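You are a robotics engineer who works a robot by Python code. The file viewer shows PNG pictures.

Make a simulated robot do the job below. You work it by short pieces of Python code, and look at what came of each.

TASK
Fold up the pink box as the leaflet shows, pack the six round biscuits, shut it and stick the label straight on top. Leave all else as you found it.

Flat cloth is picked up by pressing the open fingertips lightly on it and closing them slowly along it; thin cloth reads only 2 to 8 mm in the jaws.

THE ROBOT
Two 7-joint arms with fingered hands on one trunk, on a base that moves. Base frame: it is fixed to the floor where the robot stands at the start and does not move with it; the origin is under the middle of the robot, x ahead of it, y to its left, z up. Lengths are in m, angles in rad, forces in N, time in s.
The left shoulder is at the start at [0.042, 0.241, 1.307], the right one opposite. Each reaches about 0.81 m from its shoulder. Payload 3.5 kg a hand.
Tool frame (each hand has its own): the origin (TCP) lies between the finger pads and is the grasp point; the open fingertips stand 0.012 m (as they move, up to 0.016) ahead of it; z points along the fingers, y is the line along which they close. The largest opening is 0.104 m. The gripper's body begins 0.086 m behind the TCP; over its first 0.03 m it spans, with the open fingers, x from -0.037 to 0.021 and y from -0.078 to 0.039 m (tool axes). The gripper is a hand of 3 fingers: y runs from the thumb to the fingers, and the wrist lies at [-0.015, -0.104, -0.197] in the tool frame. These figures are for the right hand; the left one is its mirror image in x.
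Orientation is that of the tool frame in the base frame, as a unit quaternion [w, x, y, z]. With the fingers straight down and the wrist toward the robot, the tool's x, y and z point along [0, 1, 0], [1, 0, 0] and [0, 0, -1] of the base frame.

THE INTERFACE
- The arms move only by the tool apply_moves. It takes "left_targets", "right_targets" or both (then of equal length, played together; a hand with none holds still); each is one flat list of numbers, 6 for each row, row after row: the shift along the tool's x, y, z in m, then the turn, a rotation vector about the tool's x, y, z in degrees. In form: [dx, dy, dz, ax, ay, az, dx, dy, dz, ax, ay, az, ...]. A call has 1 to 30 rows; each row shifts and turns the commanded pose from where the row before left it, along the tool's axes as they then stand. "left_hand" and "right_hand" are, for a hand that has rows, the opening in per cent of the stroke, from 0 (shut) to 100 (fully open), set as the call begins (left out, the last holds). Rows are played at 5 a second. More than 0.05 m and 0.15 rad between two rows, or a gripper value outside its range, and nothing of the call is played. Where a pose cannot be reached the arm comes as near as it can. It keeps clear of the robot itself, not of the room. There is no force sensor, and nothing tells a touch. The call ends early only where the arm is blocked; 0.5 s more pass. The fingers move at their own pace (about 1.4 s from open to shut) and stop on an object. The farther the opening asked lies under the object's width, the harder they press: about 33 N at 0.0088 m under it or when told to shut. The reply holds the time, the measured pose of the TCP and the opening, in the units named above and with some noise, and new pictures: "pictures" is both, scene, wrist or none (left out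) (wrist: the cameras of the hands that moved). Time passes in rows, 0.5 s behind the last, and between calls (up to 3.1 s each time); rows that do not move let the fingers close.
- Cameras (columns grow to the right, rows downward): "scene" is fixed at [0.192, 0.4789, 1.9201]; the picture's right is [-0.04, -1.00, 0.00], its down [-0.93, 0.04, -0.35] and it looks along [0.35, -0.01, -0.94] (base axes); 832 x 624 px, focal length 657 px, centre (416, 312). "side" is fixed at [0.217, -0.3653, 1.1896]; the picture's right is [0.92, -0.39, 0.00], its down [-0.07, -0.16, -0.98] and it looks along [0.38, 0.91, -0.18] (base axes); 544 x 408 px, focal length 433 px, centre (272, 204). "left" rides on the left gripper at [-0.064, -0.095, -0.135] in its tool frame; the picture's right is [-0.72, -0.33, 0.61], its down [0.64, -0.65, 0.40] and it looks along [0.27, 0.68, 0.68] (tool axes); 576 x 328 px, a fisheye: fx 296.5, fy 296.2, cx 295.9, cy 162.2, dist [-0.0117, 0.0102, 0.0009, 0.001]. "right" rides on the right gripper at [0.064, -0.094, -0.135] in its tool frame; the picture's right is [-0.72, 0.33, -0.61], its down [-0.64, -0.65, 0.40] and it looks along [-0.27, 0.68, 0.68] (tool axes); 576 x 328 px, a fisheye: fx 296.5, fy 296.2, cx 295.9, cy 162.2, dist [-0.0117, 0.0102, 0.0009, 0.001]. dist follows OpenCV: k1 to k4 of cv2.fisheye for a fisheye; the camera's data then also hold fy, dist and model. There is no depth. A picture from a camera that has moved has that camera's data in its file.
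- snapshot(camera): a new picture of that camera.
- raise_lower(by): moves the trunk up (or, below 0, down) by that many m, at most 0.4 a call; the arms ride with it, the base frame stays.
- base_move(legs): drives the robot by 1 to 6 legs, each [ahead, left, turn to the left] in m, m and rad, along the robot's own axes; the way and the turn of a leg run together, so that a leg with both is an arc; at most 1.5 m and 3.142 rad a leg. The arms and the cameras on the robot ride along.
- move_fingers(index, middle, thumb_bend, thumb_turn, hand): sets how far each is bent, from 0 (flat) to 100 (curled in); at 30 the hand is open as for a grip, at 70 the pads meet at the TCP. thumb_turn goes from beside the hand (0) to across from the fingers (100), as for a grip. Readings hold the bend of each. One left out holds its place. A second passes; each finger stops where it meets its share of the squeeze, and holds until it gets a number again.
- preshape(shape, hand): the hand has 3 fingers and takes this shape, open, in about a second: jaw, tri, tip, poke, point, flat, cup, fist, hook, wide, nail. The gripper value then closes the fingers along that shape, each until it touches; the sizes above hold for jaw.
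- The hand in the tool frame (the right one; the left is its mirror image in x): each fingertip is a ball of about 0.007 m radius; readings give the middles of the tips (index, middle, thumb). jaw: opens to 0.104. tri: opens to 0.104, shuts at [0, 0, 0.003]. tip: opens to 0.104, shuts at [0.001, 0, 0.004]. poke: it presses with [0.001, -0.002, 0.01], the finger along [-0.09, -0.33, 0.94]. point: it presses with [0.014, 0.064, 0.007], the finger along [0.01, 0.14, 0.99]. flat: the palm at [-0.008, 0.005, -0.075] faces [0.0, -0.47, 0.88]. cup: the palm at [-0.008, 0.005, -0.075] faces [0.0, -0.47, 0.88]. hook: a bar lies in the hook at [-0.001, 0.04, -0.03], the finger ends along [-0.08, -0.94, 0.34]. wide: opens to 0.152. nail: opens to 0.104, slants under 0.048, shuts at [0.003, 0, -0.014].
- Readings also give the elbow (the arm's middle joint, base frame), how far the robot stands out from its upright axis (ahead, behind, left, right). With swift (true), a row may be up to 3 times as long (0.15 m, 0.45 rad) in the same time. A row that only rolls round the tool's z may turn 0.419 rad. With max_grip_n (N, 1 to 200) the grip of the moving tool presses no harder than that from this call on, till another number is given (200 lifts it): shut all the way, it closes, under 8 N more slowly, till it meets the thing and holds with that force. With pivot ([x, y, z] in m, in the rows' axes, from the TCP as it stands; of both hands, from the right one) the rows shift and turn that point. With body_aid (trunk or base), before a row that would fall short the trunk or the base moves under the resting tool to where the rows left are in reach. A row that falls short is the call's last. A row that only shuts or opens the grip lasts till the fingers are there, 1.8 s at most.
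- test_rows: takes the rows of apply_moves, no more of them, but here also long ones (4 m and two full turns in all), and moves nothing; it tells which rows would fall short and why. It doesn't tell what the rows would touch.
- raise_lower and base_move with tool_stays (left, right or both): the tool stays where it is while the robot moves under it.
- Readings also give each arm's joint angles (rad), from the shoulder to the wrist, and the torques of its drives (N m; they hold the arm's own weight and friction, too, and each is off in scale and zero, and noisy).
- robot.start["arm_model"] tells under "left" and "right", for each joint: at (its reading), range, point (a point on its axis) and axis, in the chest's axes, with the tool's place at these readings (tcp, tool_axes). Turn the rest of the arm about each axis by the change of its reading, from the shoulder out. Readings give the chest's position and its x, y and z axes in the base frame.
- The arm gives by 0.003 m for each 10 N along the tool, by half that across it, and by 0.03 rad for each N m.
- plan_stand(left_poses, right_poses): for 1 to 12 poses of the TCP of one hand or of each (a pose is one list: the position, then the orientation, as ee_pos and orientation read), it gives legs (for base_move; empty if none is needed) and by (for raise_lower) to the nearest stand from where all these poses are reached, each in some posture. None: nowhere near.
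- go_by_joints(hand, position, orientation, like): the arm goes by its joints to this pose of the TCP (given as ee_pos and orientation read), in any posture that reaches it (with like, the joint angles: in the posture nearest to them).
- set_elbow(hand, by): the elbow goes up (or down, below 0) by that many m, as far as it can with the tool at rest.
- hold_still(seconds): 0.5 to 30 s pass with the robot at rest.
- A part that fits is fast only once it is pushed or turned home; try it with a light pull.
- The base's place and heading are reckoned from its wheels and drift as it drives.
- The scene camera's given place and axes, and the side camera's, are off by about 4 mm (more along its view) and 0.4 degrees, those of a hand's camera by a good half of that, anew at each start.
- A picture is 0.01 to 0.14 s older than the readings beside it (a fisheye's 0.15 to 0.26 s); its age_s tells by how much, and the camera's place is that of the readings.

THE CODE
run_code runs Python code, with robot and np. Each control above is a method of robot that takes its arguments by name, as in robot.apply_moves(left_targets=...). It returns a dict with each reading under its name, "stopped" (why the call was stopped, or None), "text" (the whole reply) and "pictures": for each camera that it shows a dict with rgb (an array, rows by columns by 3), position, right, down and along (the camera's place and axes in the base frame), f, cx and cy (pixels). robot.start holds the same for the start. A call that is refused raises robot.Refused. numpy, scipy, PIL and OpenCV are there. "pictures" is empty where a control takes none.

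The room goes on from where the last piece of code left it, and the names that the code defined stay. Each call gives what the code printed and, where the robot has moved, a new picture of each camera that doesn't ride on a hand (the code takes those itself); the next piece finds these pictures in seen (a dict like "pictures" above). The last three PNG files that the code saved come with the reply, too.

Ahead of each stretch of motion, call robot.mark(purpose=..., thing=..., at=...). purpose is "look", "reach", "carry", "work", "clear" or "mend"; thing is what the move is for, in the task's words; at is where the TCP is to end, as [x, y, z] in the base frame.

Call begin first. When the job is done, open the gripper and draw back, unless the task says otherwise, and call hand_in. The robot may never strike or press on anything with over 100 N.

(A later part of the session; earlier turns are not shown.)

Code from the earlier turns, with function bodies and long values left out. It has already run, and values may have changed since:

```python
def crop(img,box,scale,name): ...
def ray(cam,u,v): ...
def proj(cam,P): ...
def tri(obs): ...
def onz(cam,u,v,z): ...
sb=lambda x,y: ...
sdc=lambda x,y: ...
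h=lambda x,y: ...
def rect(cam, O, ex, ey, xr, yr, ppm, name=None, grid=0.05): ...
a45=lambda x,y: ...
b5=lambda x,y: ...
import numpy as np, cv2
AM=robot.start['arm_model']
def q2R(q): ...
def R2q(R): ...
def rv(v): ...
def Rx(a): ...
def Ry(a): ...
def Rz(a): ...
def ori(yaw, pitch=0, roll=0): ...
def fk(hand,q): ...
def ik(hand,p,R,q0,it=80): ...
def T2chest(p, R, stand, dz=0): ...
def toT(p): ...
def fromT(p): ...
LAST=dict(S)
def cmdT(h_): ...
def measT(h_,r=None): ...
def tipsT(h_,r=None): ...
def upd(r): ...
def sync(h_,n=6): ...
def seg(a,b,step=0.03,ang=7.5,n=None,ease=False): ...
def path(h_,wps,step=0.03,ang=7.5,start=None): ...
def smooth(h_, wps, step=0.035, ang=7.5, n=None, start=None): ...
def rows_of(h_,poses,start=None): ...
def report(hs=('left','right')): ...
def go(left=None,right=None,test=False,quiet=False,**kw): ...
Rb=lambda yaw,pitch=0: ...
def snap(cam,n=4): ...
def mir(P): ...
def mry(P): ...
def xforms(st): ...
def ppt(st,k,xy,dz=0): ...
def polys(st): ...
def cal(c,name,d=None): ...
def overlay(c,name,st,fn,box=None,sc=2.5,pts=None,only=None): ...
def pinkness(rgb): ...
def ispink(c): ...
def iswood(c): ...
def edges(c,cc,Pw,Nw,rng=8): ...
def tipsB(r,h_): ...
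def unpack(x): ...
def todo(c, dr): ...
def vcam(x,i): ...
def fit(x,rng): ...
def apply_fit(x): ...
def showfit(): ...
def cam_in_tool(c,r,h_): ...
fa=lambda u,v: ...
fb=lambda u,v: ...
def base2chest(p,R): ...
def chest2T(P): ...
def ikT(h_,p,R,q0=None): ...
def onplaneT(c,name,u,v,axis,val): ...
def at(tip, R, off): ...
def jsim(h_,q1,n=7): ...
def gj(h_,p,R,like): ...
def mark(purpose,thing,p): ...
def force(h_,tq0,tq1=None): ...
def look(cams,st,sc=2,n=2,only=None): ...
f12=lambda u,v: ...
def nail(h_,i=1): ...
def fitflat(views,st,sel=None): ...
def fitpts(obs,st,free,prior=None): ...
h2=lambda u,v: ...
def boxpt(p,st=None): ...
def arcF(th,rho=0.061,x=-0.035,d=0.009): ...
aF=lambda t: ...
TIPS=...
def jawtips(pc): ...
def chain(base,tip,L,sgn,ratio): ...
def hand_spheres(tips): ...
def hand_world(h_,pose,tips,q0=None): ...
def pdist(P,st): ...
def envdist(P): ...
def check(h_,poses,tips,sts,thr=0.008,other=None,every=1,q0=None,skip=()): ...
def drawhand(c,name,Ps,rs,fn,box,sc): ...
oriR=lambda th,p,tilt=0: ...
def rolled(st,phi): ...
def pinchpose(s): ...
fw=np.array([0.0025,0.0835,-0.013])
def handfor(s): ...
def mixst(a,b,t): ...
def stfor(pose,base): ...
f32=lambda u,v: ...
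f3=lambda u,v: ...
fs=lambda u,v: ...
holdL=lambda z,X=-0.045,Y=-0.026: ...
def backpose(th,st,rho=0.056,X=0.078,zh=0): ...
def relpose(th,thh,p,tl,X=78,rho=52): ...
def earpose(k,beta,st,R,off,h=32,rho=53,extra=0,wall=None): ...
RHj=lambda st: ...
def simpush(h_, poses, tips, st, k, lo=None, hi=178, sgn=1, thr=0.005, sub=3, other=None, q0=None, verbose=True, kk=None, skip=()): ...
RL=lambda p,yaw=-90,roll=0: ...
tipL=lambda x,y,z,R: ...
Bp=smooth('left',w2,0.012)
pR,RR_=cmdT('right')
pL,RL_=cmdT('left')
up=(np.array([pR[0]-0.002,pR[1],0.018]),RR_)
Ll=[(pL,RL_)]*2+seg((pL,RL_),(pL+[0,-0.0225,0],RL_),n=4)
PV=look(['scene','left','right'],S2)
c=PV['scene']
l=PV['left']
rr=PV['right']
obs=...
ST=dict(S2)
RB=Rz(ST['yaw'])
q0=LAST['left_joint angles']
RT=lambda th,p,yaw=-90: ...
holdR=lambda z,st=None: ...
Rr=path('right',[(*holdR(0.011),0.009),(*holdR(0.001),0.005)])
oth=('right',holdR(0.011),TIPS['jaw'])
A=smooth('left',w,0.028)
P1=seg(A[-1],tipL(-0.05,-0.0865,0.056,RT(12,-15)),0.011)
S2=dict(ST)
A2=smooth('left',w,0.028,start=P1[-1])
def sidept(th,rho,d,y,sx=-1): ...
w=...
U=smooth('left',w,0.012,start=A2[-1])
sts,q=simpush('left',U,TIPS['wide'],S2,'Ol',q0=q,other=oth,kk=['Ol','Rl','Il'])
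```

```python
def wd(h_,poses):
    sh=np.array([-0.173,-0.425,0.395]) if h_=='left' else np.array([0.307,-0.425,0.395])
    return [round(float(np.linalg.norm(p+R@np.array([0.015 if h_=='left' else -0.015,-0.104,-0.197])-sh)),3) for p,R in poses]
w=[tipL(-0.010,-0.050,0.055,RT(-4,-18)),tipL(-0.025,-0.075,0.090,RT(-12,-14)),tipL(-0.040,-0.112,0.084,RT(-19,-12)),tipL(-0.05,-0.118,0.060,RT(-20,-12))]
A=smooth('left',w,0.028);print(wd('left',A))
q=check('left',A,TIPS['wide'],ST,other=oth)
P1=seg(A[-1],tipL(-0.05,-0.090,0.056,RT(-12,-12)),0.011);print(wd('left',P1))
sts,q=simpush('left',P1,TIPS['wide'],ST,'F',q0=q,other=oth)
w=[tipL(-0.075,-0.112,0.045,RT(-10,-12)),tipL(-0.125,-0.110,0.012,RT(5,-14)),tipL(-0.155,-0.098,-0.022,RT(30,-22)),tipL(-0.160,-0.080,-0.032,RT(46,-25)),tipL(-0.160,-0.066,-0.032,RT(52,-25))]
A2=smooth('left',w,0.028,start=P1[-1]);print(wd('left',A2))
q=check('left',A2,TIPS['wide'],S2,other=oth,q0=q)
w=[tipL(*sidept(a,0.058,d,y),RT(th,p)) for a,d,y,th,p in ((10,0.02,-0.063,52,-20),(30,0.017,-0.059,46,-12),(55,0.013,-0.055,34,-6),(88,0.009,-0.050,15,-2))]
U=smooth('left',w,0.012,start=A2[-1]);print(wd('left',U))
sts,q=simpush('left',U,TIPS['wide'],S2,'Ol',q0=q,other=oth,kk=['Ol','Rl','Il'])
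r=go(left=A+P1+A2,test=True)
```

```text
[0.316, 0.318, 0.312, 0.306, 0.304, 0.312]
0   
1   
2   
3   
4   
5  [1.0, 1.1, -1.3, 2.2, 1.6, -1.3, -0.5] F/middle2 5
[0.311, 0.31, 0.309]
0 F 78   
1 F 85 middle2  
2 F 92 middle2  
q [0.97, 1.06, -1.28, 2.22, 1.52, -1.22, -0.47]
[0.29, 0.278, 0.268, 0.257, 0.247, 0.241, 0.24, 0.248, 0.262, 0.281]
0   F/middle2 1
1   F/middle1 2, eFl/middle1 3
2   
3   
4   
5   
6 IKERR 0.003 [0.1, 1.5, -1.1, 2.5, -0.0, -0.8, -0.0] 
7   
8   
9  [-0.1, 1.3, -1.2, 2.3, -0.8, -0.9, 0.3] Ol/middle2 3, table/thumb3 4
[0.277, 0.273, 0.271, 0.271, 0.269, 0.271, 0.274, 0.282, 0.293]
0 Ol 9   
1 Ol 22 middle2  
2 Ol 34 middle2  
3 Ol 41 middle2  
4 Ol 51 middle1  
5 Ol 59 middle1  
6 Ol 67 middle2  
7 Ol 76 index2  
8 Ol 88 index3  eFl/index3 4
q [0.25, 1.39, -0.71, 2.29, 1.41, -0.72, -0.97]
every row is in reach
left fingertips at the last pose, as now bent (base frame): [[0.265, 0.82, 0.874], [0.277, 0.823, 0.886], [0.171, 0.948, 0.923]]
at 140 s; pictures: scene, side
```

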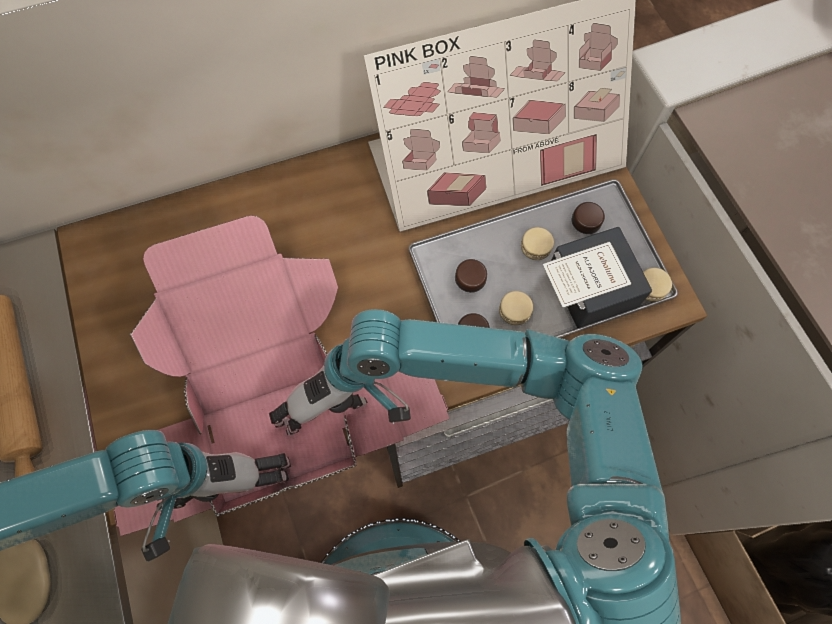

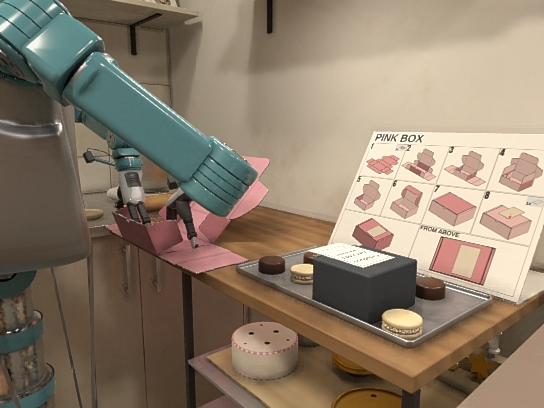

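```python
w=[tipL(-0.068,-0.116,0.050,RT(-10,-12)),tipL(-0.125,-0.114,0.012,RT(4,-15)),tipL(-0.155,-0.098,-0.024,RT(28,-24)),tipL(-0.160,-0.081,-0.034,RT(45,-28)),tipL(-0.160,-0.066,-0.033,RT(52,-28))]
A2=smooth('left',w,0.028,start=P1[-1]);print(wd('left',A2))
q=check('left',A2,TIPS['wide'],S2,other=oth,thr=0.012)
mark('work','pink box: set the front wall upright',P1[-1][0])
tqR0=np.array(LAST['right_joint torques'])
go(left=A+P1,right=Rr)
print(force('right',tqR0))
S2=dict(ST);S2['F']=92
PV=look(['scene','left','right'],S2,n=1)
```

```text
[0.284, 0.273, 0.266, 0.259, 0.248, 0.24, 0.237, 0.238, 0.245, 0.257, 0.276]
0   F/middle2 6
1   F/middle2 7, eFl/middle1 9
2   
3   
4   
5 IKERR 0.003 [0.3, 1.5, -1.1, 2.5, 0.5, -0.8, -0.3] 
6 IKERR 0.011 [0.1, 1.4, -1.1, 2.5, 0.2, -0.8, -0.2] 
7 IKERR 0.008 [0.1, 1.4, -1.1, 2.5, -0.1, -0.9, -0.0] 
8   
9   
10  [-0.1, 1.3, -1.1, 2.4, -0.8, -1.0, 0.3] Ol/middle2 4, table/thumb3 8
left tcp [-123.2 -201.    61.3] err [0.  1.8 0.2] rot [-0.1 -0.2 -0.3] w 0.1516 wide [15.0, 16.0, 0.0, 100.0]
   tips [[-40.4, -207.5, 60.0], [-40.1, -191.3, 54.7], [-202.1, -194.6, 92.7]] q [1.44, 1.05, -1.84, 2.21, 1.64, -0.96, -0.49] elb [-425.0, -257.0, 354.0]
right tcp [  86.9 -106.9   11.5] err [-4.  -2.  10.5] rot [0.5 2.5 0.7] w 0.1032 wide [30.0, 30.0, 30.0, 97.0]
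   tips [[29.8, -111.6, 9.0], [28.3, -94.6, 9.5], [146.5, -107.5, 8.0]] q [0.8, 0.54, -1.17, 1.84, 1.17, -1.06, -0.49] elb [439.0, -230.0, 201.0]
[ -0.3   5.4 -19.8]
at 143 s; pictures: scene, side, a.png, b.png, c.png
```

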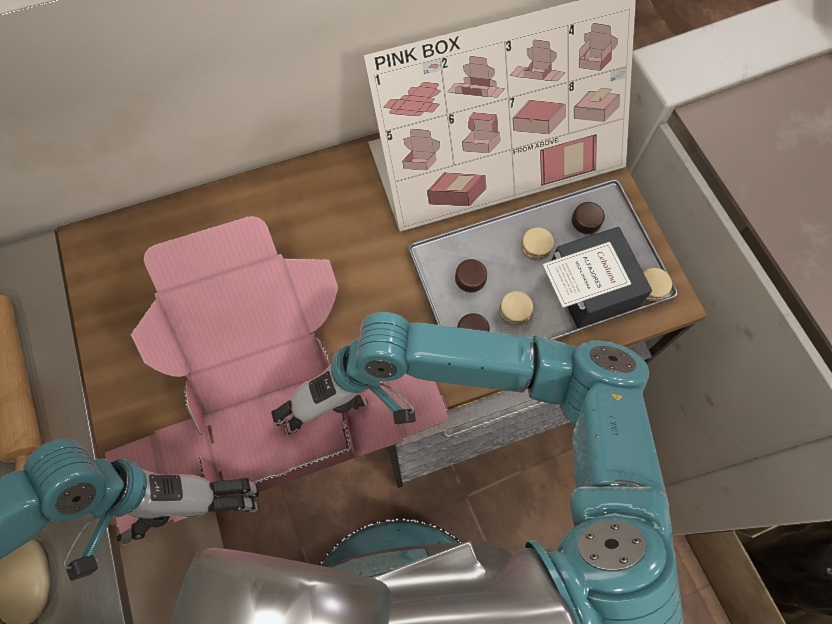

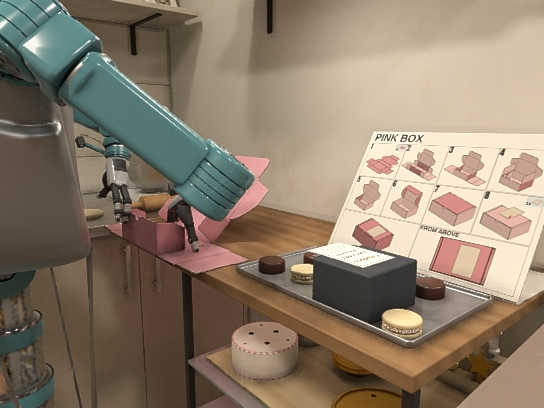

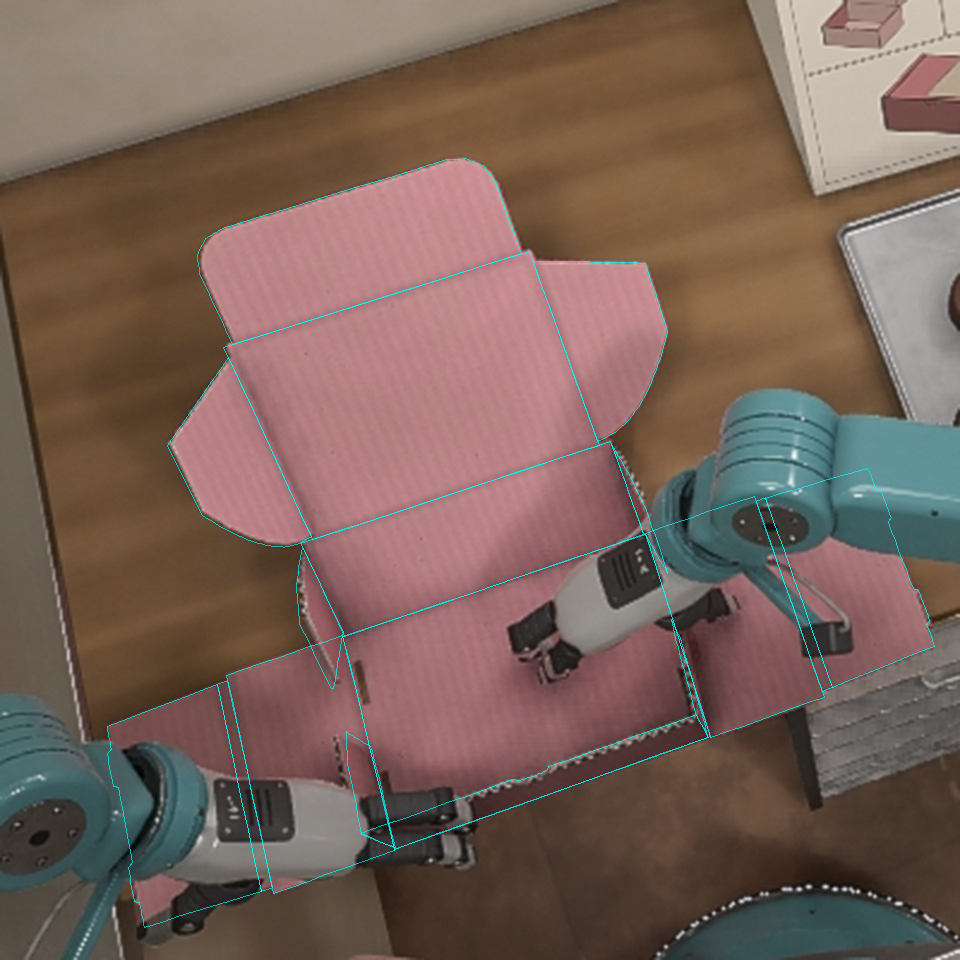

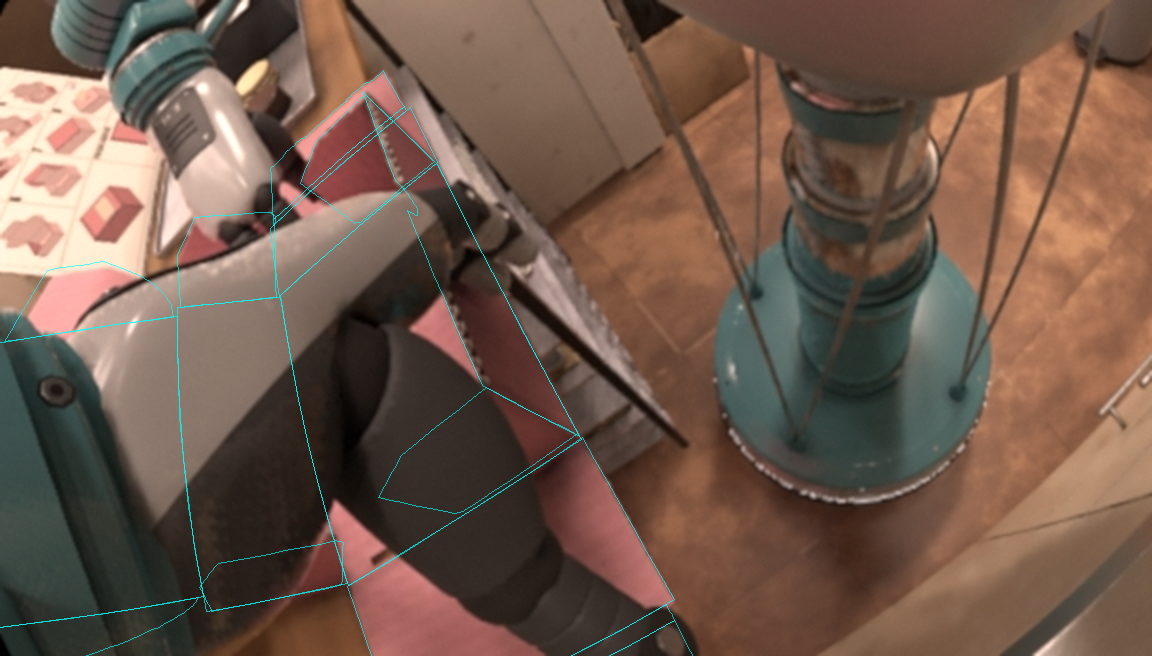

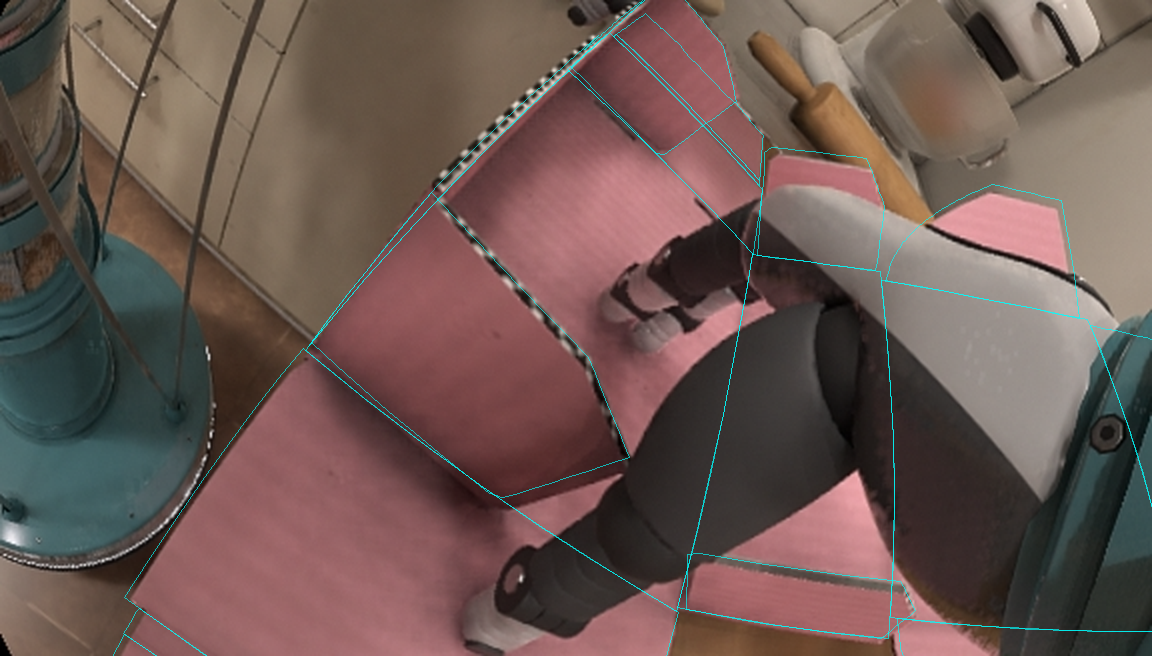

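```python
ST.update(F=78,eFl=83)
w=[tipL(-0.070,-0.114,0.046,RT(-11,-11)),tipL(-0.128,-0.108,0.008,RT(0,-12)),tipL(-0.158,-0.094,-0.026,RT(22,-18)),tipL(-0.162,-0.079,-0.034,RT(43,-25)),tipL(-0.160,-0.066,-0.033,RT(52,-28))]
A2=smooth('left',w,0.028);print(wd('left',A2))
q=check('left',A2,TIPS['wide'],ST,other=oth,thr=0.012)
r=go(left=A2,test=True)
```

```text
[0.291, 0.287, 0.288, 0.286, 0.277, 0.27, 0.262, 0.257, 0.258, 0.264, 0.276]
0   F/middle2 3
1   F/middle1 1, eFl/middle1 2
2   
3   
4   
5   
6   
7   Ol/middle2 12
8   Ol/middle2 11, table/thumb3 12
9   Ol/middle2 9, table/thumb3 10
10  [-0.1, 1.3, -1.1, 2.4, -0.8, -1.0, 0.3] Ol/middle2 4, table/thumb3 8
every row is in reach
left fingertips at the last pose, as now bent (base frame): [[0.265, 0.82, 0.873], [0.277, 0.823, 0.885], [0.167, 0.943, 0.926]]
at 143 s; pictures: scene, side
```

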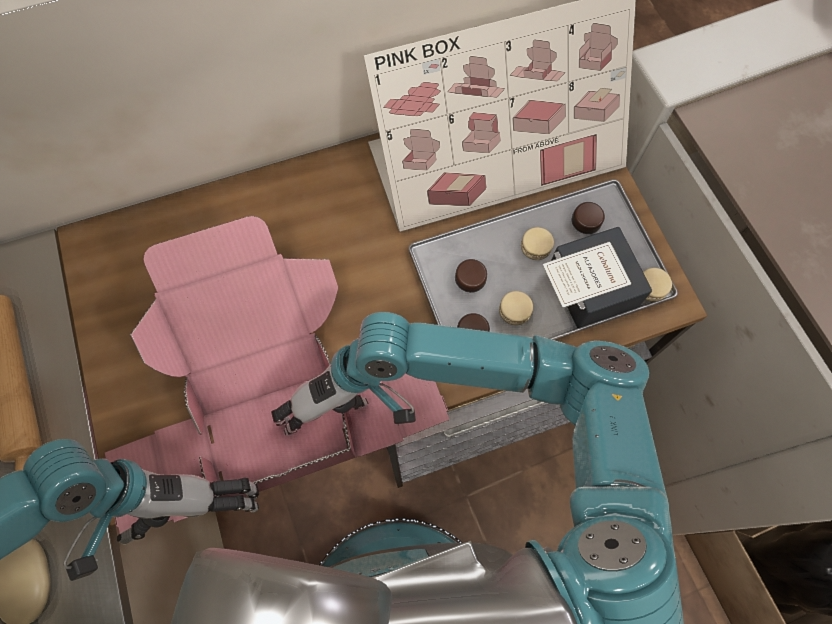

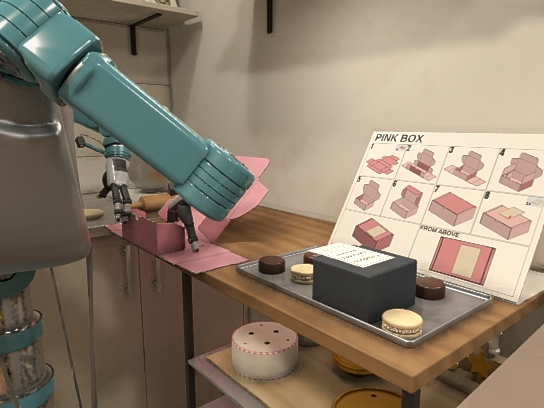

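```python
mark('reach','pink box: left side wall',A2[-1][0])
go(left=A2)
PV=look(['scene','left','right'],ST,n=1)
```

```text
left tcp [-228.4 -199.7  -18. ] err [ 0.3  1.2 -0.1] rot [ 0.3 -0.2  0.1] w 0.1519 wide [15.0, 16.0, 0.0, 100.0]
   tips [[-149.6, -182.6, -37.9], [-150.0, -170.8, -25.5], [-295.2, -242.2, 13.5]] q [0.74, 1.26, -2.07, 2.36, -0.82, -1.14, 0.48] elb [-455.0, -366.0, 295.0]
at 145 s; pictures: scene, side, a.png, b.png, c.png
```

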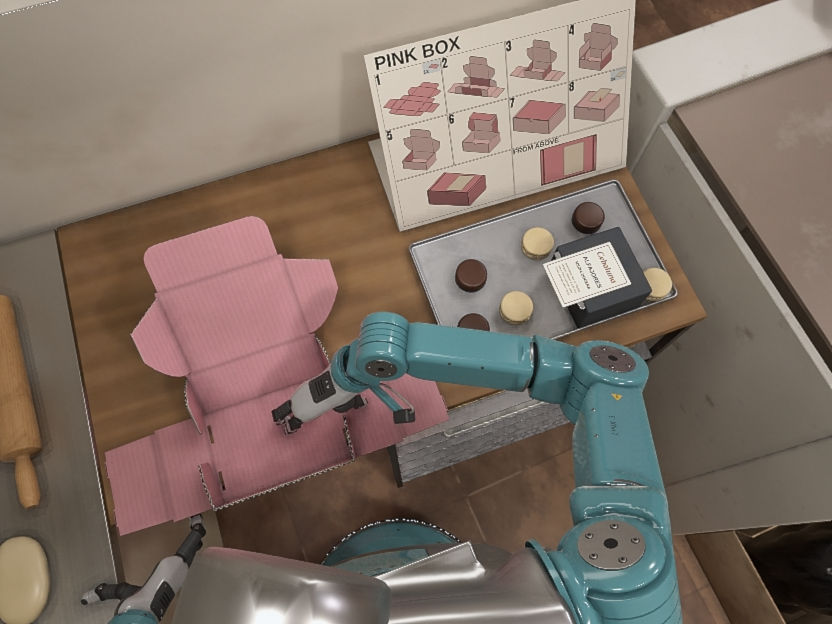

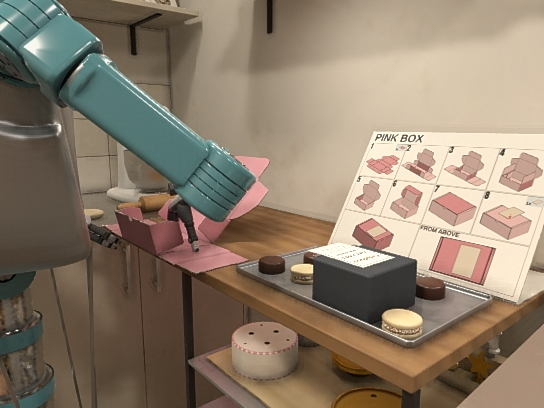

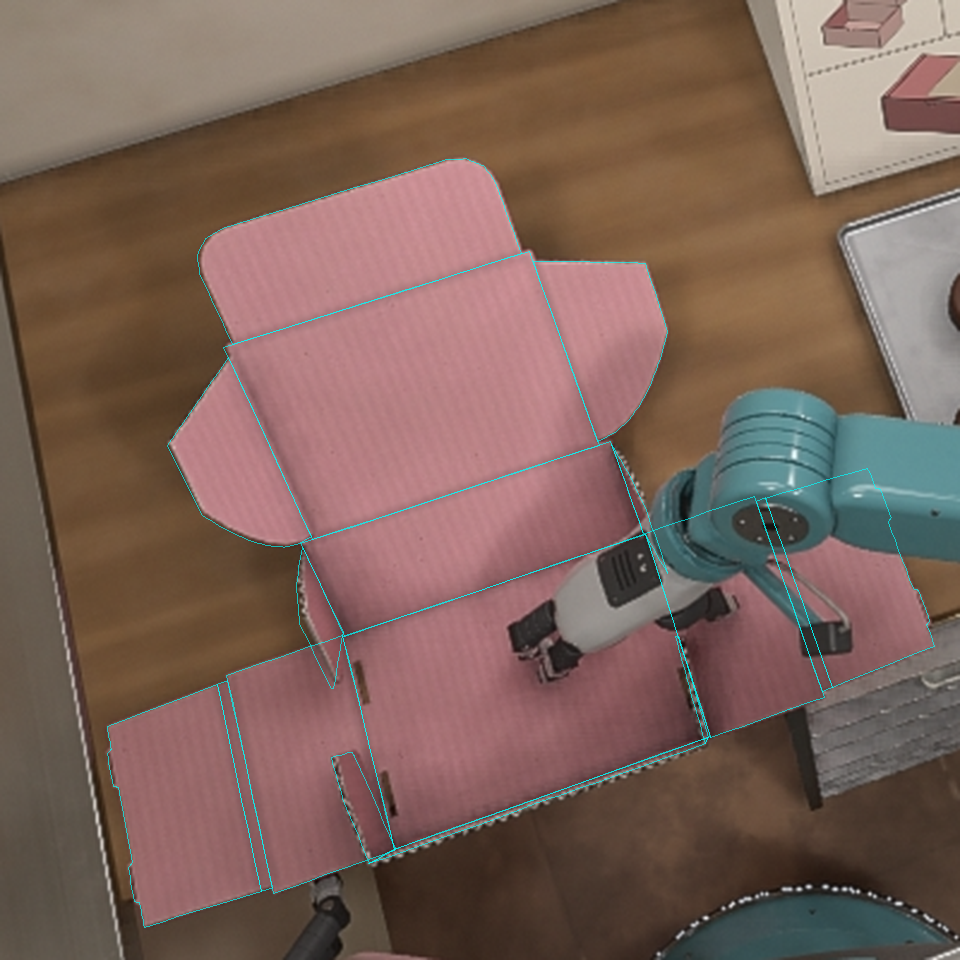

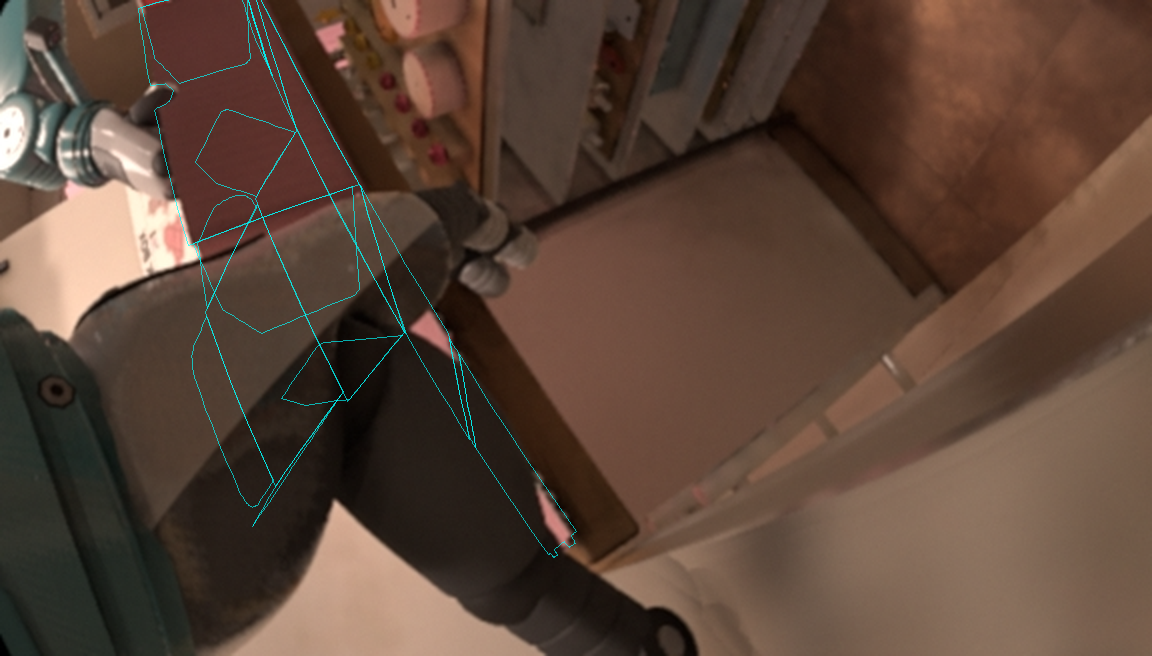

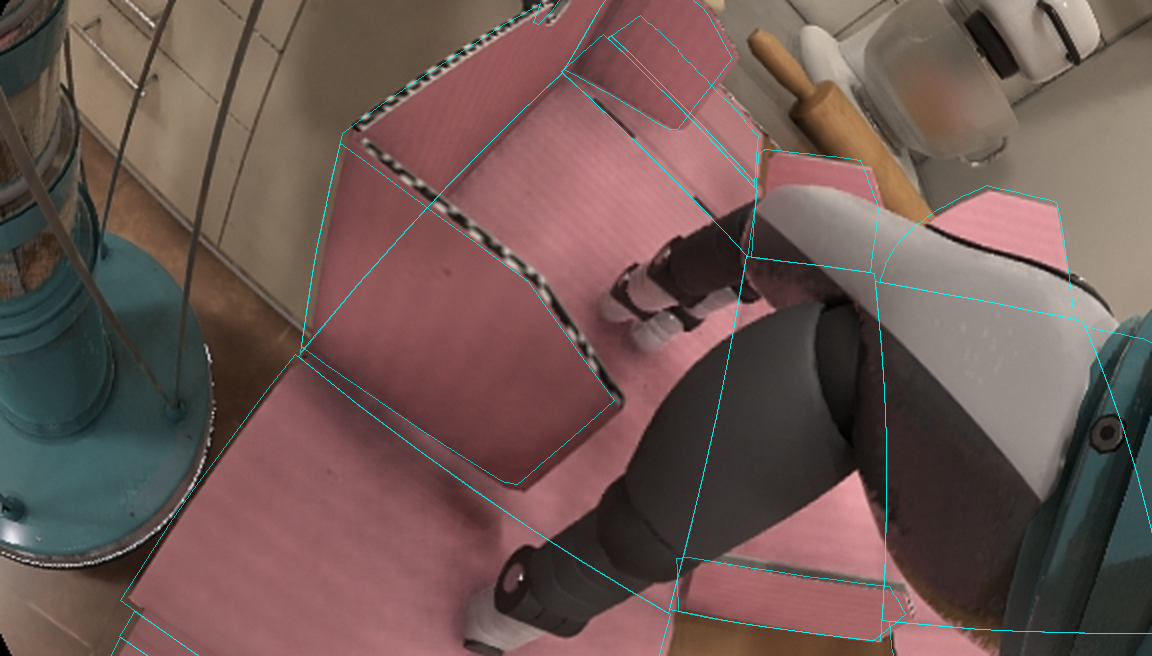

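```python
w=[tipL(*sidept(a,0.060,d,y),RT(th,p)) for a,d,y,th,p in ((8,0.023,-0.066,53,-22),(22,0.020,-0.065,53,-13),(40,0.016,-0.063,50,-5),(62,0.012,-0.060,40,0),(86,0.009,-0.056,26,2))]
U=smooth('left',w,0.011);print(wd('left',U))
sts,q=simpush('left',U,TIPS['wide'],ST,'Ol',other=oth,kk=['Ol','Rl','Il'],thr=0.015)
r=go(left=U,test=True)
```

```text
[0.275, 0.278, 0.287, 0.289, 0.292, 0.287, 0.285, 0.283, 0.282, 0.285]
0 Ol 6   table/middle3 10
1 Ol 16 middle2  table/middle3 9
2 Ol 25 middle2  table/middle3 11
3 Ol 35 middle2  
4 Ol 43 middle2  
5 Ol 51 middle2  
6 Ol 60 middle2  
7 Ol 67 middle2  
8 Ol 75 middle3  eFl/middle3 13
9 Ol 85 index3  F/index2 14, eFl/middle3 3
q [-0.85, 1.86, 0.05, 2.32, 0.18, -0.05, 0.21]
every row is in reach
left fingertips at the last pose, as now bent (base frame): [[0.286, 0.78, 0.969], [0.301, 0.784, 0.974], [0.245, 0.941, 0.967]]
at 145 s; pictures: scene, side
```

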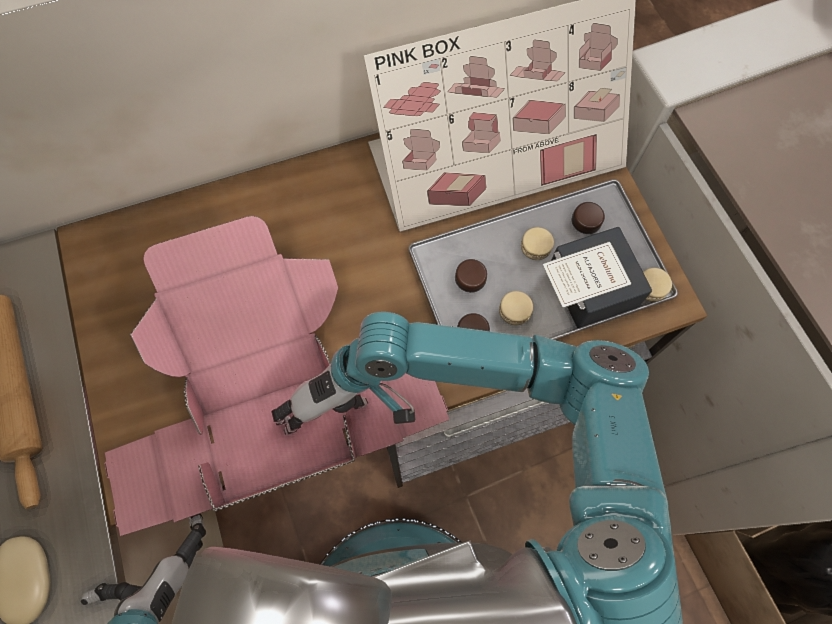

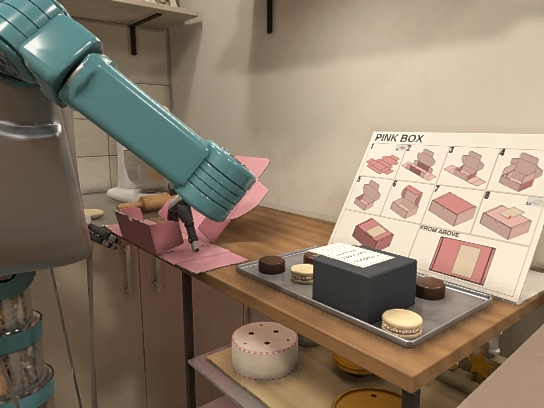

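```python
w=[tipL(*sidept(a,0.060,d,y),RT(th,p)) for a,d,y,th,p in ((8,0.023,-0.066,53,-23),(22,0.021,-0.064,52,-17),(40,0.017,-0.059,44,-13),(62,0.012,-0.052,27,-12),(86,0.009,-0.046,8,-11))]
U=smooth('left',w,0.011,ang=6);print(wd('left',U))
sts,q=simpush('left',U,TIPS['wide'],ST,'Ol',other=oth,kk=['Ol','Rl','Il'],thr=0.012)
q=LAST['left_joint angles']
for p,R in U:
    q,e,_=ikT('left',p,R,q);print(np.round(q,1),round(e,3))
```

```text
[0.273, 0.272, 0.272, 0.263, 0.257, 0.249, 0.246, 0.25, 0.259, 0.272, 0.288]
0 Ol 6   table/middle3 10
1 Ol 17 middle2  table/middle3 9
2 Ol 28 middle2  table/middle3 10
3 Ol 38 middle2  
4 Ol 46 middle2  
5 Ol 54 middle1  
6 Ol 62 middle1  
7 Ol 67 middle1  
8 Ol 73 index2  
9 Ol 80 index2  eFl/middle3 10
10 Ol 87 index2  eFl/middle3 2
q [0.52, 1.28, -0.81, 2.3, 1.34, -1.07, -0.74]
[ 0.2  1.4 -1.4  2.4 -0.9 -0.9  0.4] 0.0
[ 0.   1.4 -1.2  2.4 -0.9 -0.8  0.5] 0.0
[ 0.   1.5 -1.2  2.4 -0.9 -0.7  0.6] 0.0
[ 0.   1.6 -1.1  2.4 -0.8 -0.6  0.5] 0.0
[ 0.1  1.6 -1.1  2.4 -0.5 -0.5  0.4] 0.0
[ 0.1  1.6 -1.   2.5 -0.1 -0.4  0.1] 0.0
[ 0.1  1.6 -0.9  2.5  0.4 -0.5 -0.3] 0.0
[ 0.2  1.5 -0.8  2.5  0.8 -0.6 -0.5] 0.0
[ 0.3  1.5 -0.8  2.4  1.1 -0.8 -0.7] 0.0
[ 0.4  1.4 -0.8  2.4  1.2 -0.9 -0.7] 0.0
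[ 0.5  1.3 -0.8  2.3  1.3 -1.1 -0.7] 0.0
at 145 s; pictures: none, as the robot has not moved
```

```python
mark('work','pink box: fold the left side wall up',U[-1][0])
go(left=U)
S2=dict(ST);S2.update(Ol=87,eFl=88,eBl=88)
PV=look(['scene','left','right'],S2,n=1)
```

```text
left tcp [-191.4 -160.7   60.6] err [-2.9 -0.3 -1.4] rot [ 0.3  0.3 -0.9] w 0.1517 wide [15.0, 17.0, 0.0, 100.0]
   tips [[-109.4, -167.4, 57.3], [-108.5, -150.6, 58.7], [-270.7, -164.7, 91.5]] q [1.25, 1.36, -1.63, 2.3, 1.39, -0.86, -0.71] elb [-462.0, -341.0, 358.0]
at 148 s; pictures: scene, side, a.png, b.png, c.png
```

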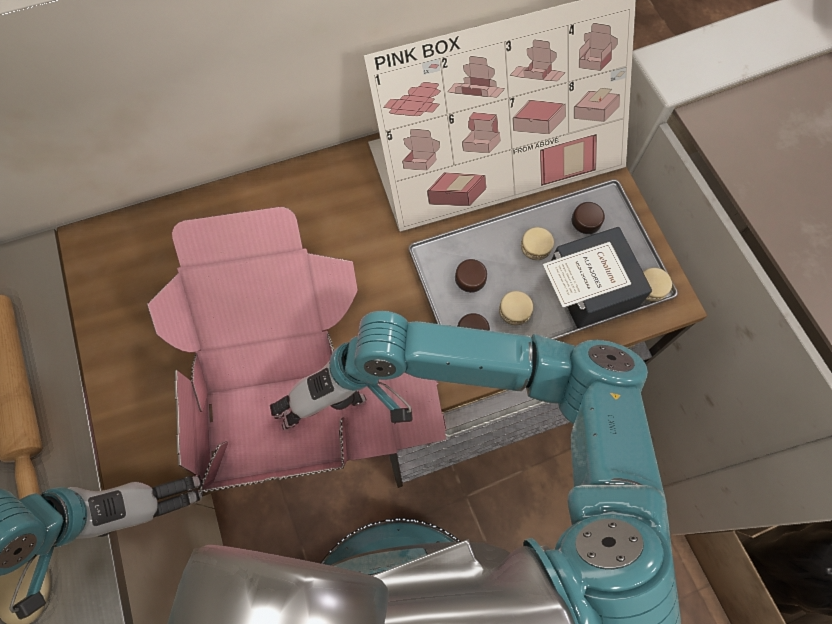

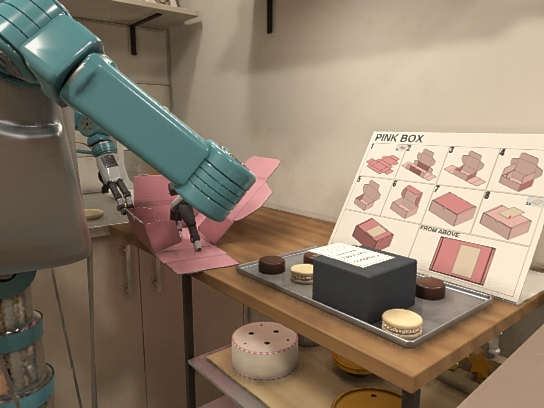

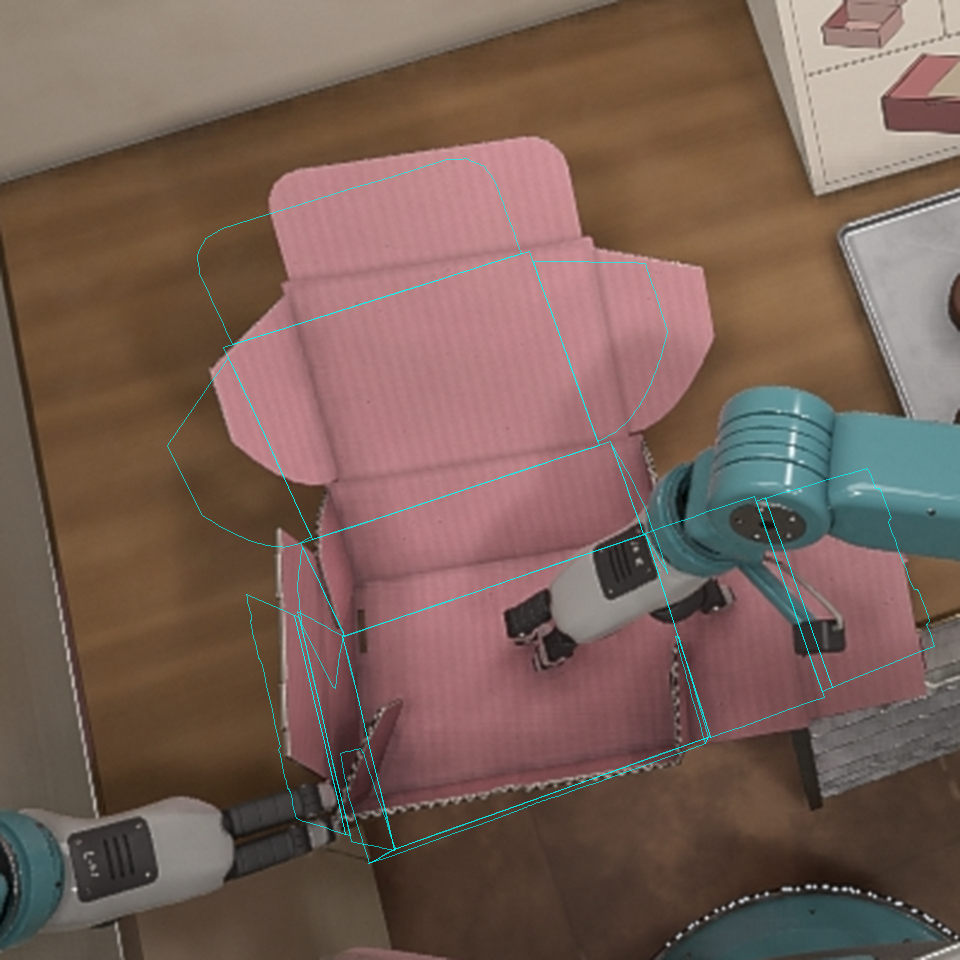

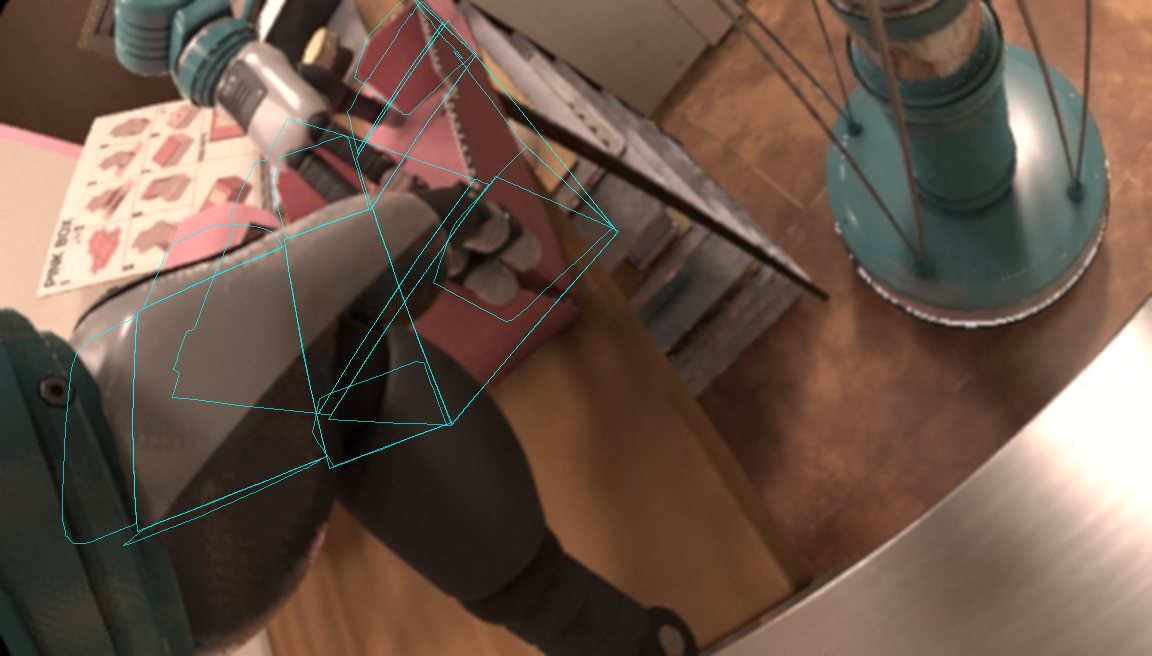

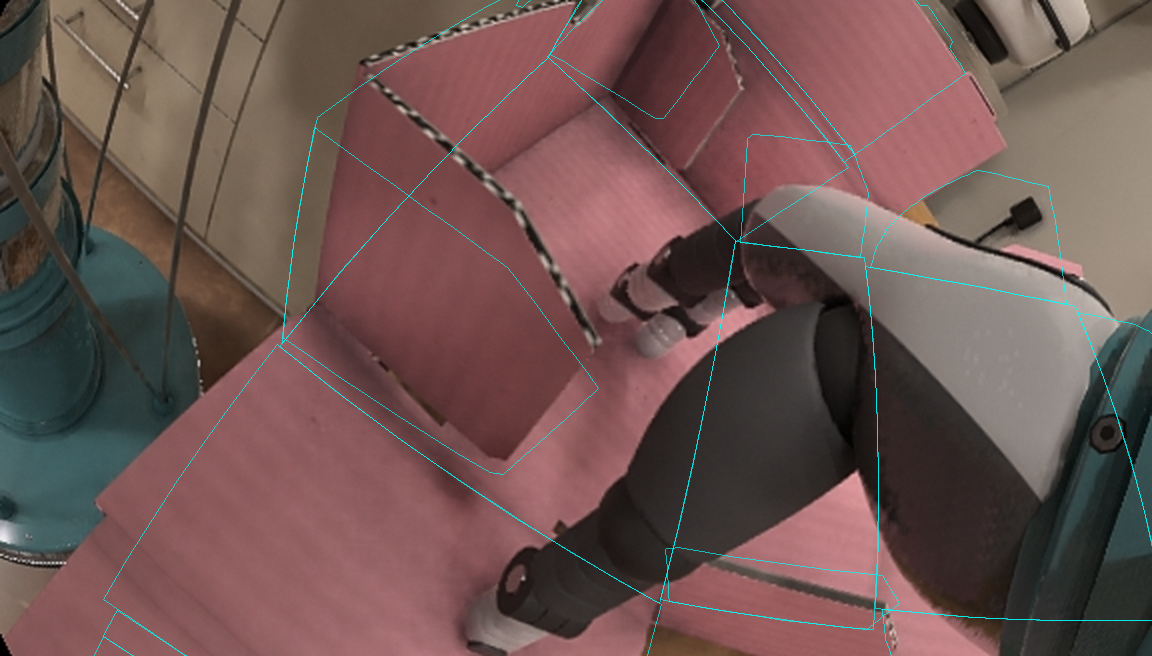

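```python
c=PV['scene'];l=PV['left'];rr=PV['right']
obs=[(c,'scene','Ir',(255.6,-63.8),fs(926,696)),(c,'scene','L',(93,279),fs(592,237)),(c,'scene','L',(-93,279),fs(284,283)),(c,'scene','F',(100.7,-142.7),fs(680,763)),(c,'scene','F',(-100.7,-142.7),fs(345,820)),(c,'scene','fr',(156.8,250),fs(702,268)),(c,'scene','fl',(-156.8,250),fs(210,371)),
(c,'scene','Il',(-255.6,63.8),fs(278,530)),(c,'scene','Il',(-255.6,-63.8),fs(288,755)),(c,'scene','eFl',(-165.7,-124.7),fs(398,700)),(c,'scene','B',(100.7,143),fs(641,431)),
(l,'left','Ol',(-102,-70.8),h2(578,308)),(rr,'right','F',(100.7,-142.7),h2(361,64)),(rr,'right','eFr',(165.7,-124.7),h2(597,350)),(rr,'right','Or',(177.7,-70.8),h2(97,503)),(rr,'right','Il',(-255.6,63.8),h2(1006,146)),(rr,'right','eFl',(-165.7,-124.7),h2(741,87))]
S2.update(yaw=-10,y=-90)
S2=fitpts(obs,S2,['x','y','yaw','B','L','F','eFr','eFl','Ol','Il','fl'])
for i,k in enumerate(['scene','left','right']): overlay(PV[k],k,S2,'abc'[i]+'.png',box={'scene':(60,150,460,550)}.get(k),sc={'scene':2.4}.get(k,2))
check('left',[measT('left')],TIPS['wide'],S2,thr=0.02);report()
```

```text
{'x': 10.7, 'y': -93.9, 'yaw': -10.1, 'B': 41.2, 'L': 6.2, 'F': 74.4, 'eFr': 86.4, 'eFl': 123.3, 'Ol': 81.1, 'Il': 21.5, 'fl': 54.1} res [ 0.4 -0.9 -1.1 -0.4 -1.8 -0.4 -0.6 -1.2 -5.5 -0.7 -0.2 -1.2 -0.1  0.3 -0.5 -1.6 -1.2 -0.5 -3.7  4.4 -0.  -0.2  0.4 -1.6 -0.5  1.9 -1.1 -0.9 -2.5  0.5  0.7
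  2.7 -2.1  2.6]
0  [1.0, 1.4, -1.3, 2.3, 1.4, -0.9, -0.7] F/index3 -2, eFl/index3 -2, Ol/middle2 -0, Rl/middle2 3, Il/middle2 3
left tcp [-191.4 -160.7   60.6] err [-2.9 -0.3 -1.4] rot [ 0.3  0.3 -0.9] w 0.1517 wide [15.0, 17.0, 0.0, 100.0]
   tips [[-109.4, -167.4, 57.3], [-108.5, -150.6, 58.7], [-270.7, -164.7, 91.5]] q [1.25, 1.36, -1.63, 2.3, 1.39, -0.86, -0.71] elb [-462.0, -341.0, 358.0]
right tcp [  86.8 -100.9   11.6] err [-4.2  4.1 10.6] rot [ 1.4  2.3 -0.8] w 0.1029 wide [30.0, 32.0, 33.0, 97.0]
   tips [[29.5, -104.0, 9.0], [31.4, -86.1, 8.5], [146.3, -103.0, 8.2]] q [0.8, 0.54, -1.16, 1.84, 1.14, -1.05, -0.46] elb [435.0, -234.0, 198.0]
at 148 s; pictures: a.png, b.png, c.png
```

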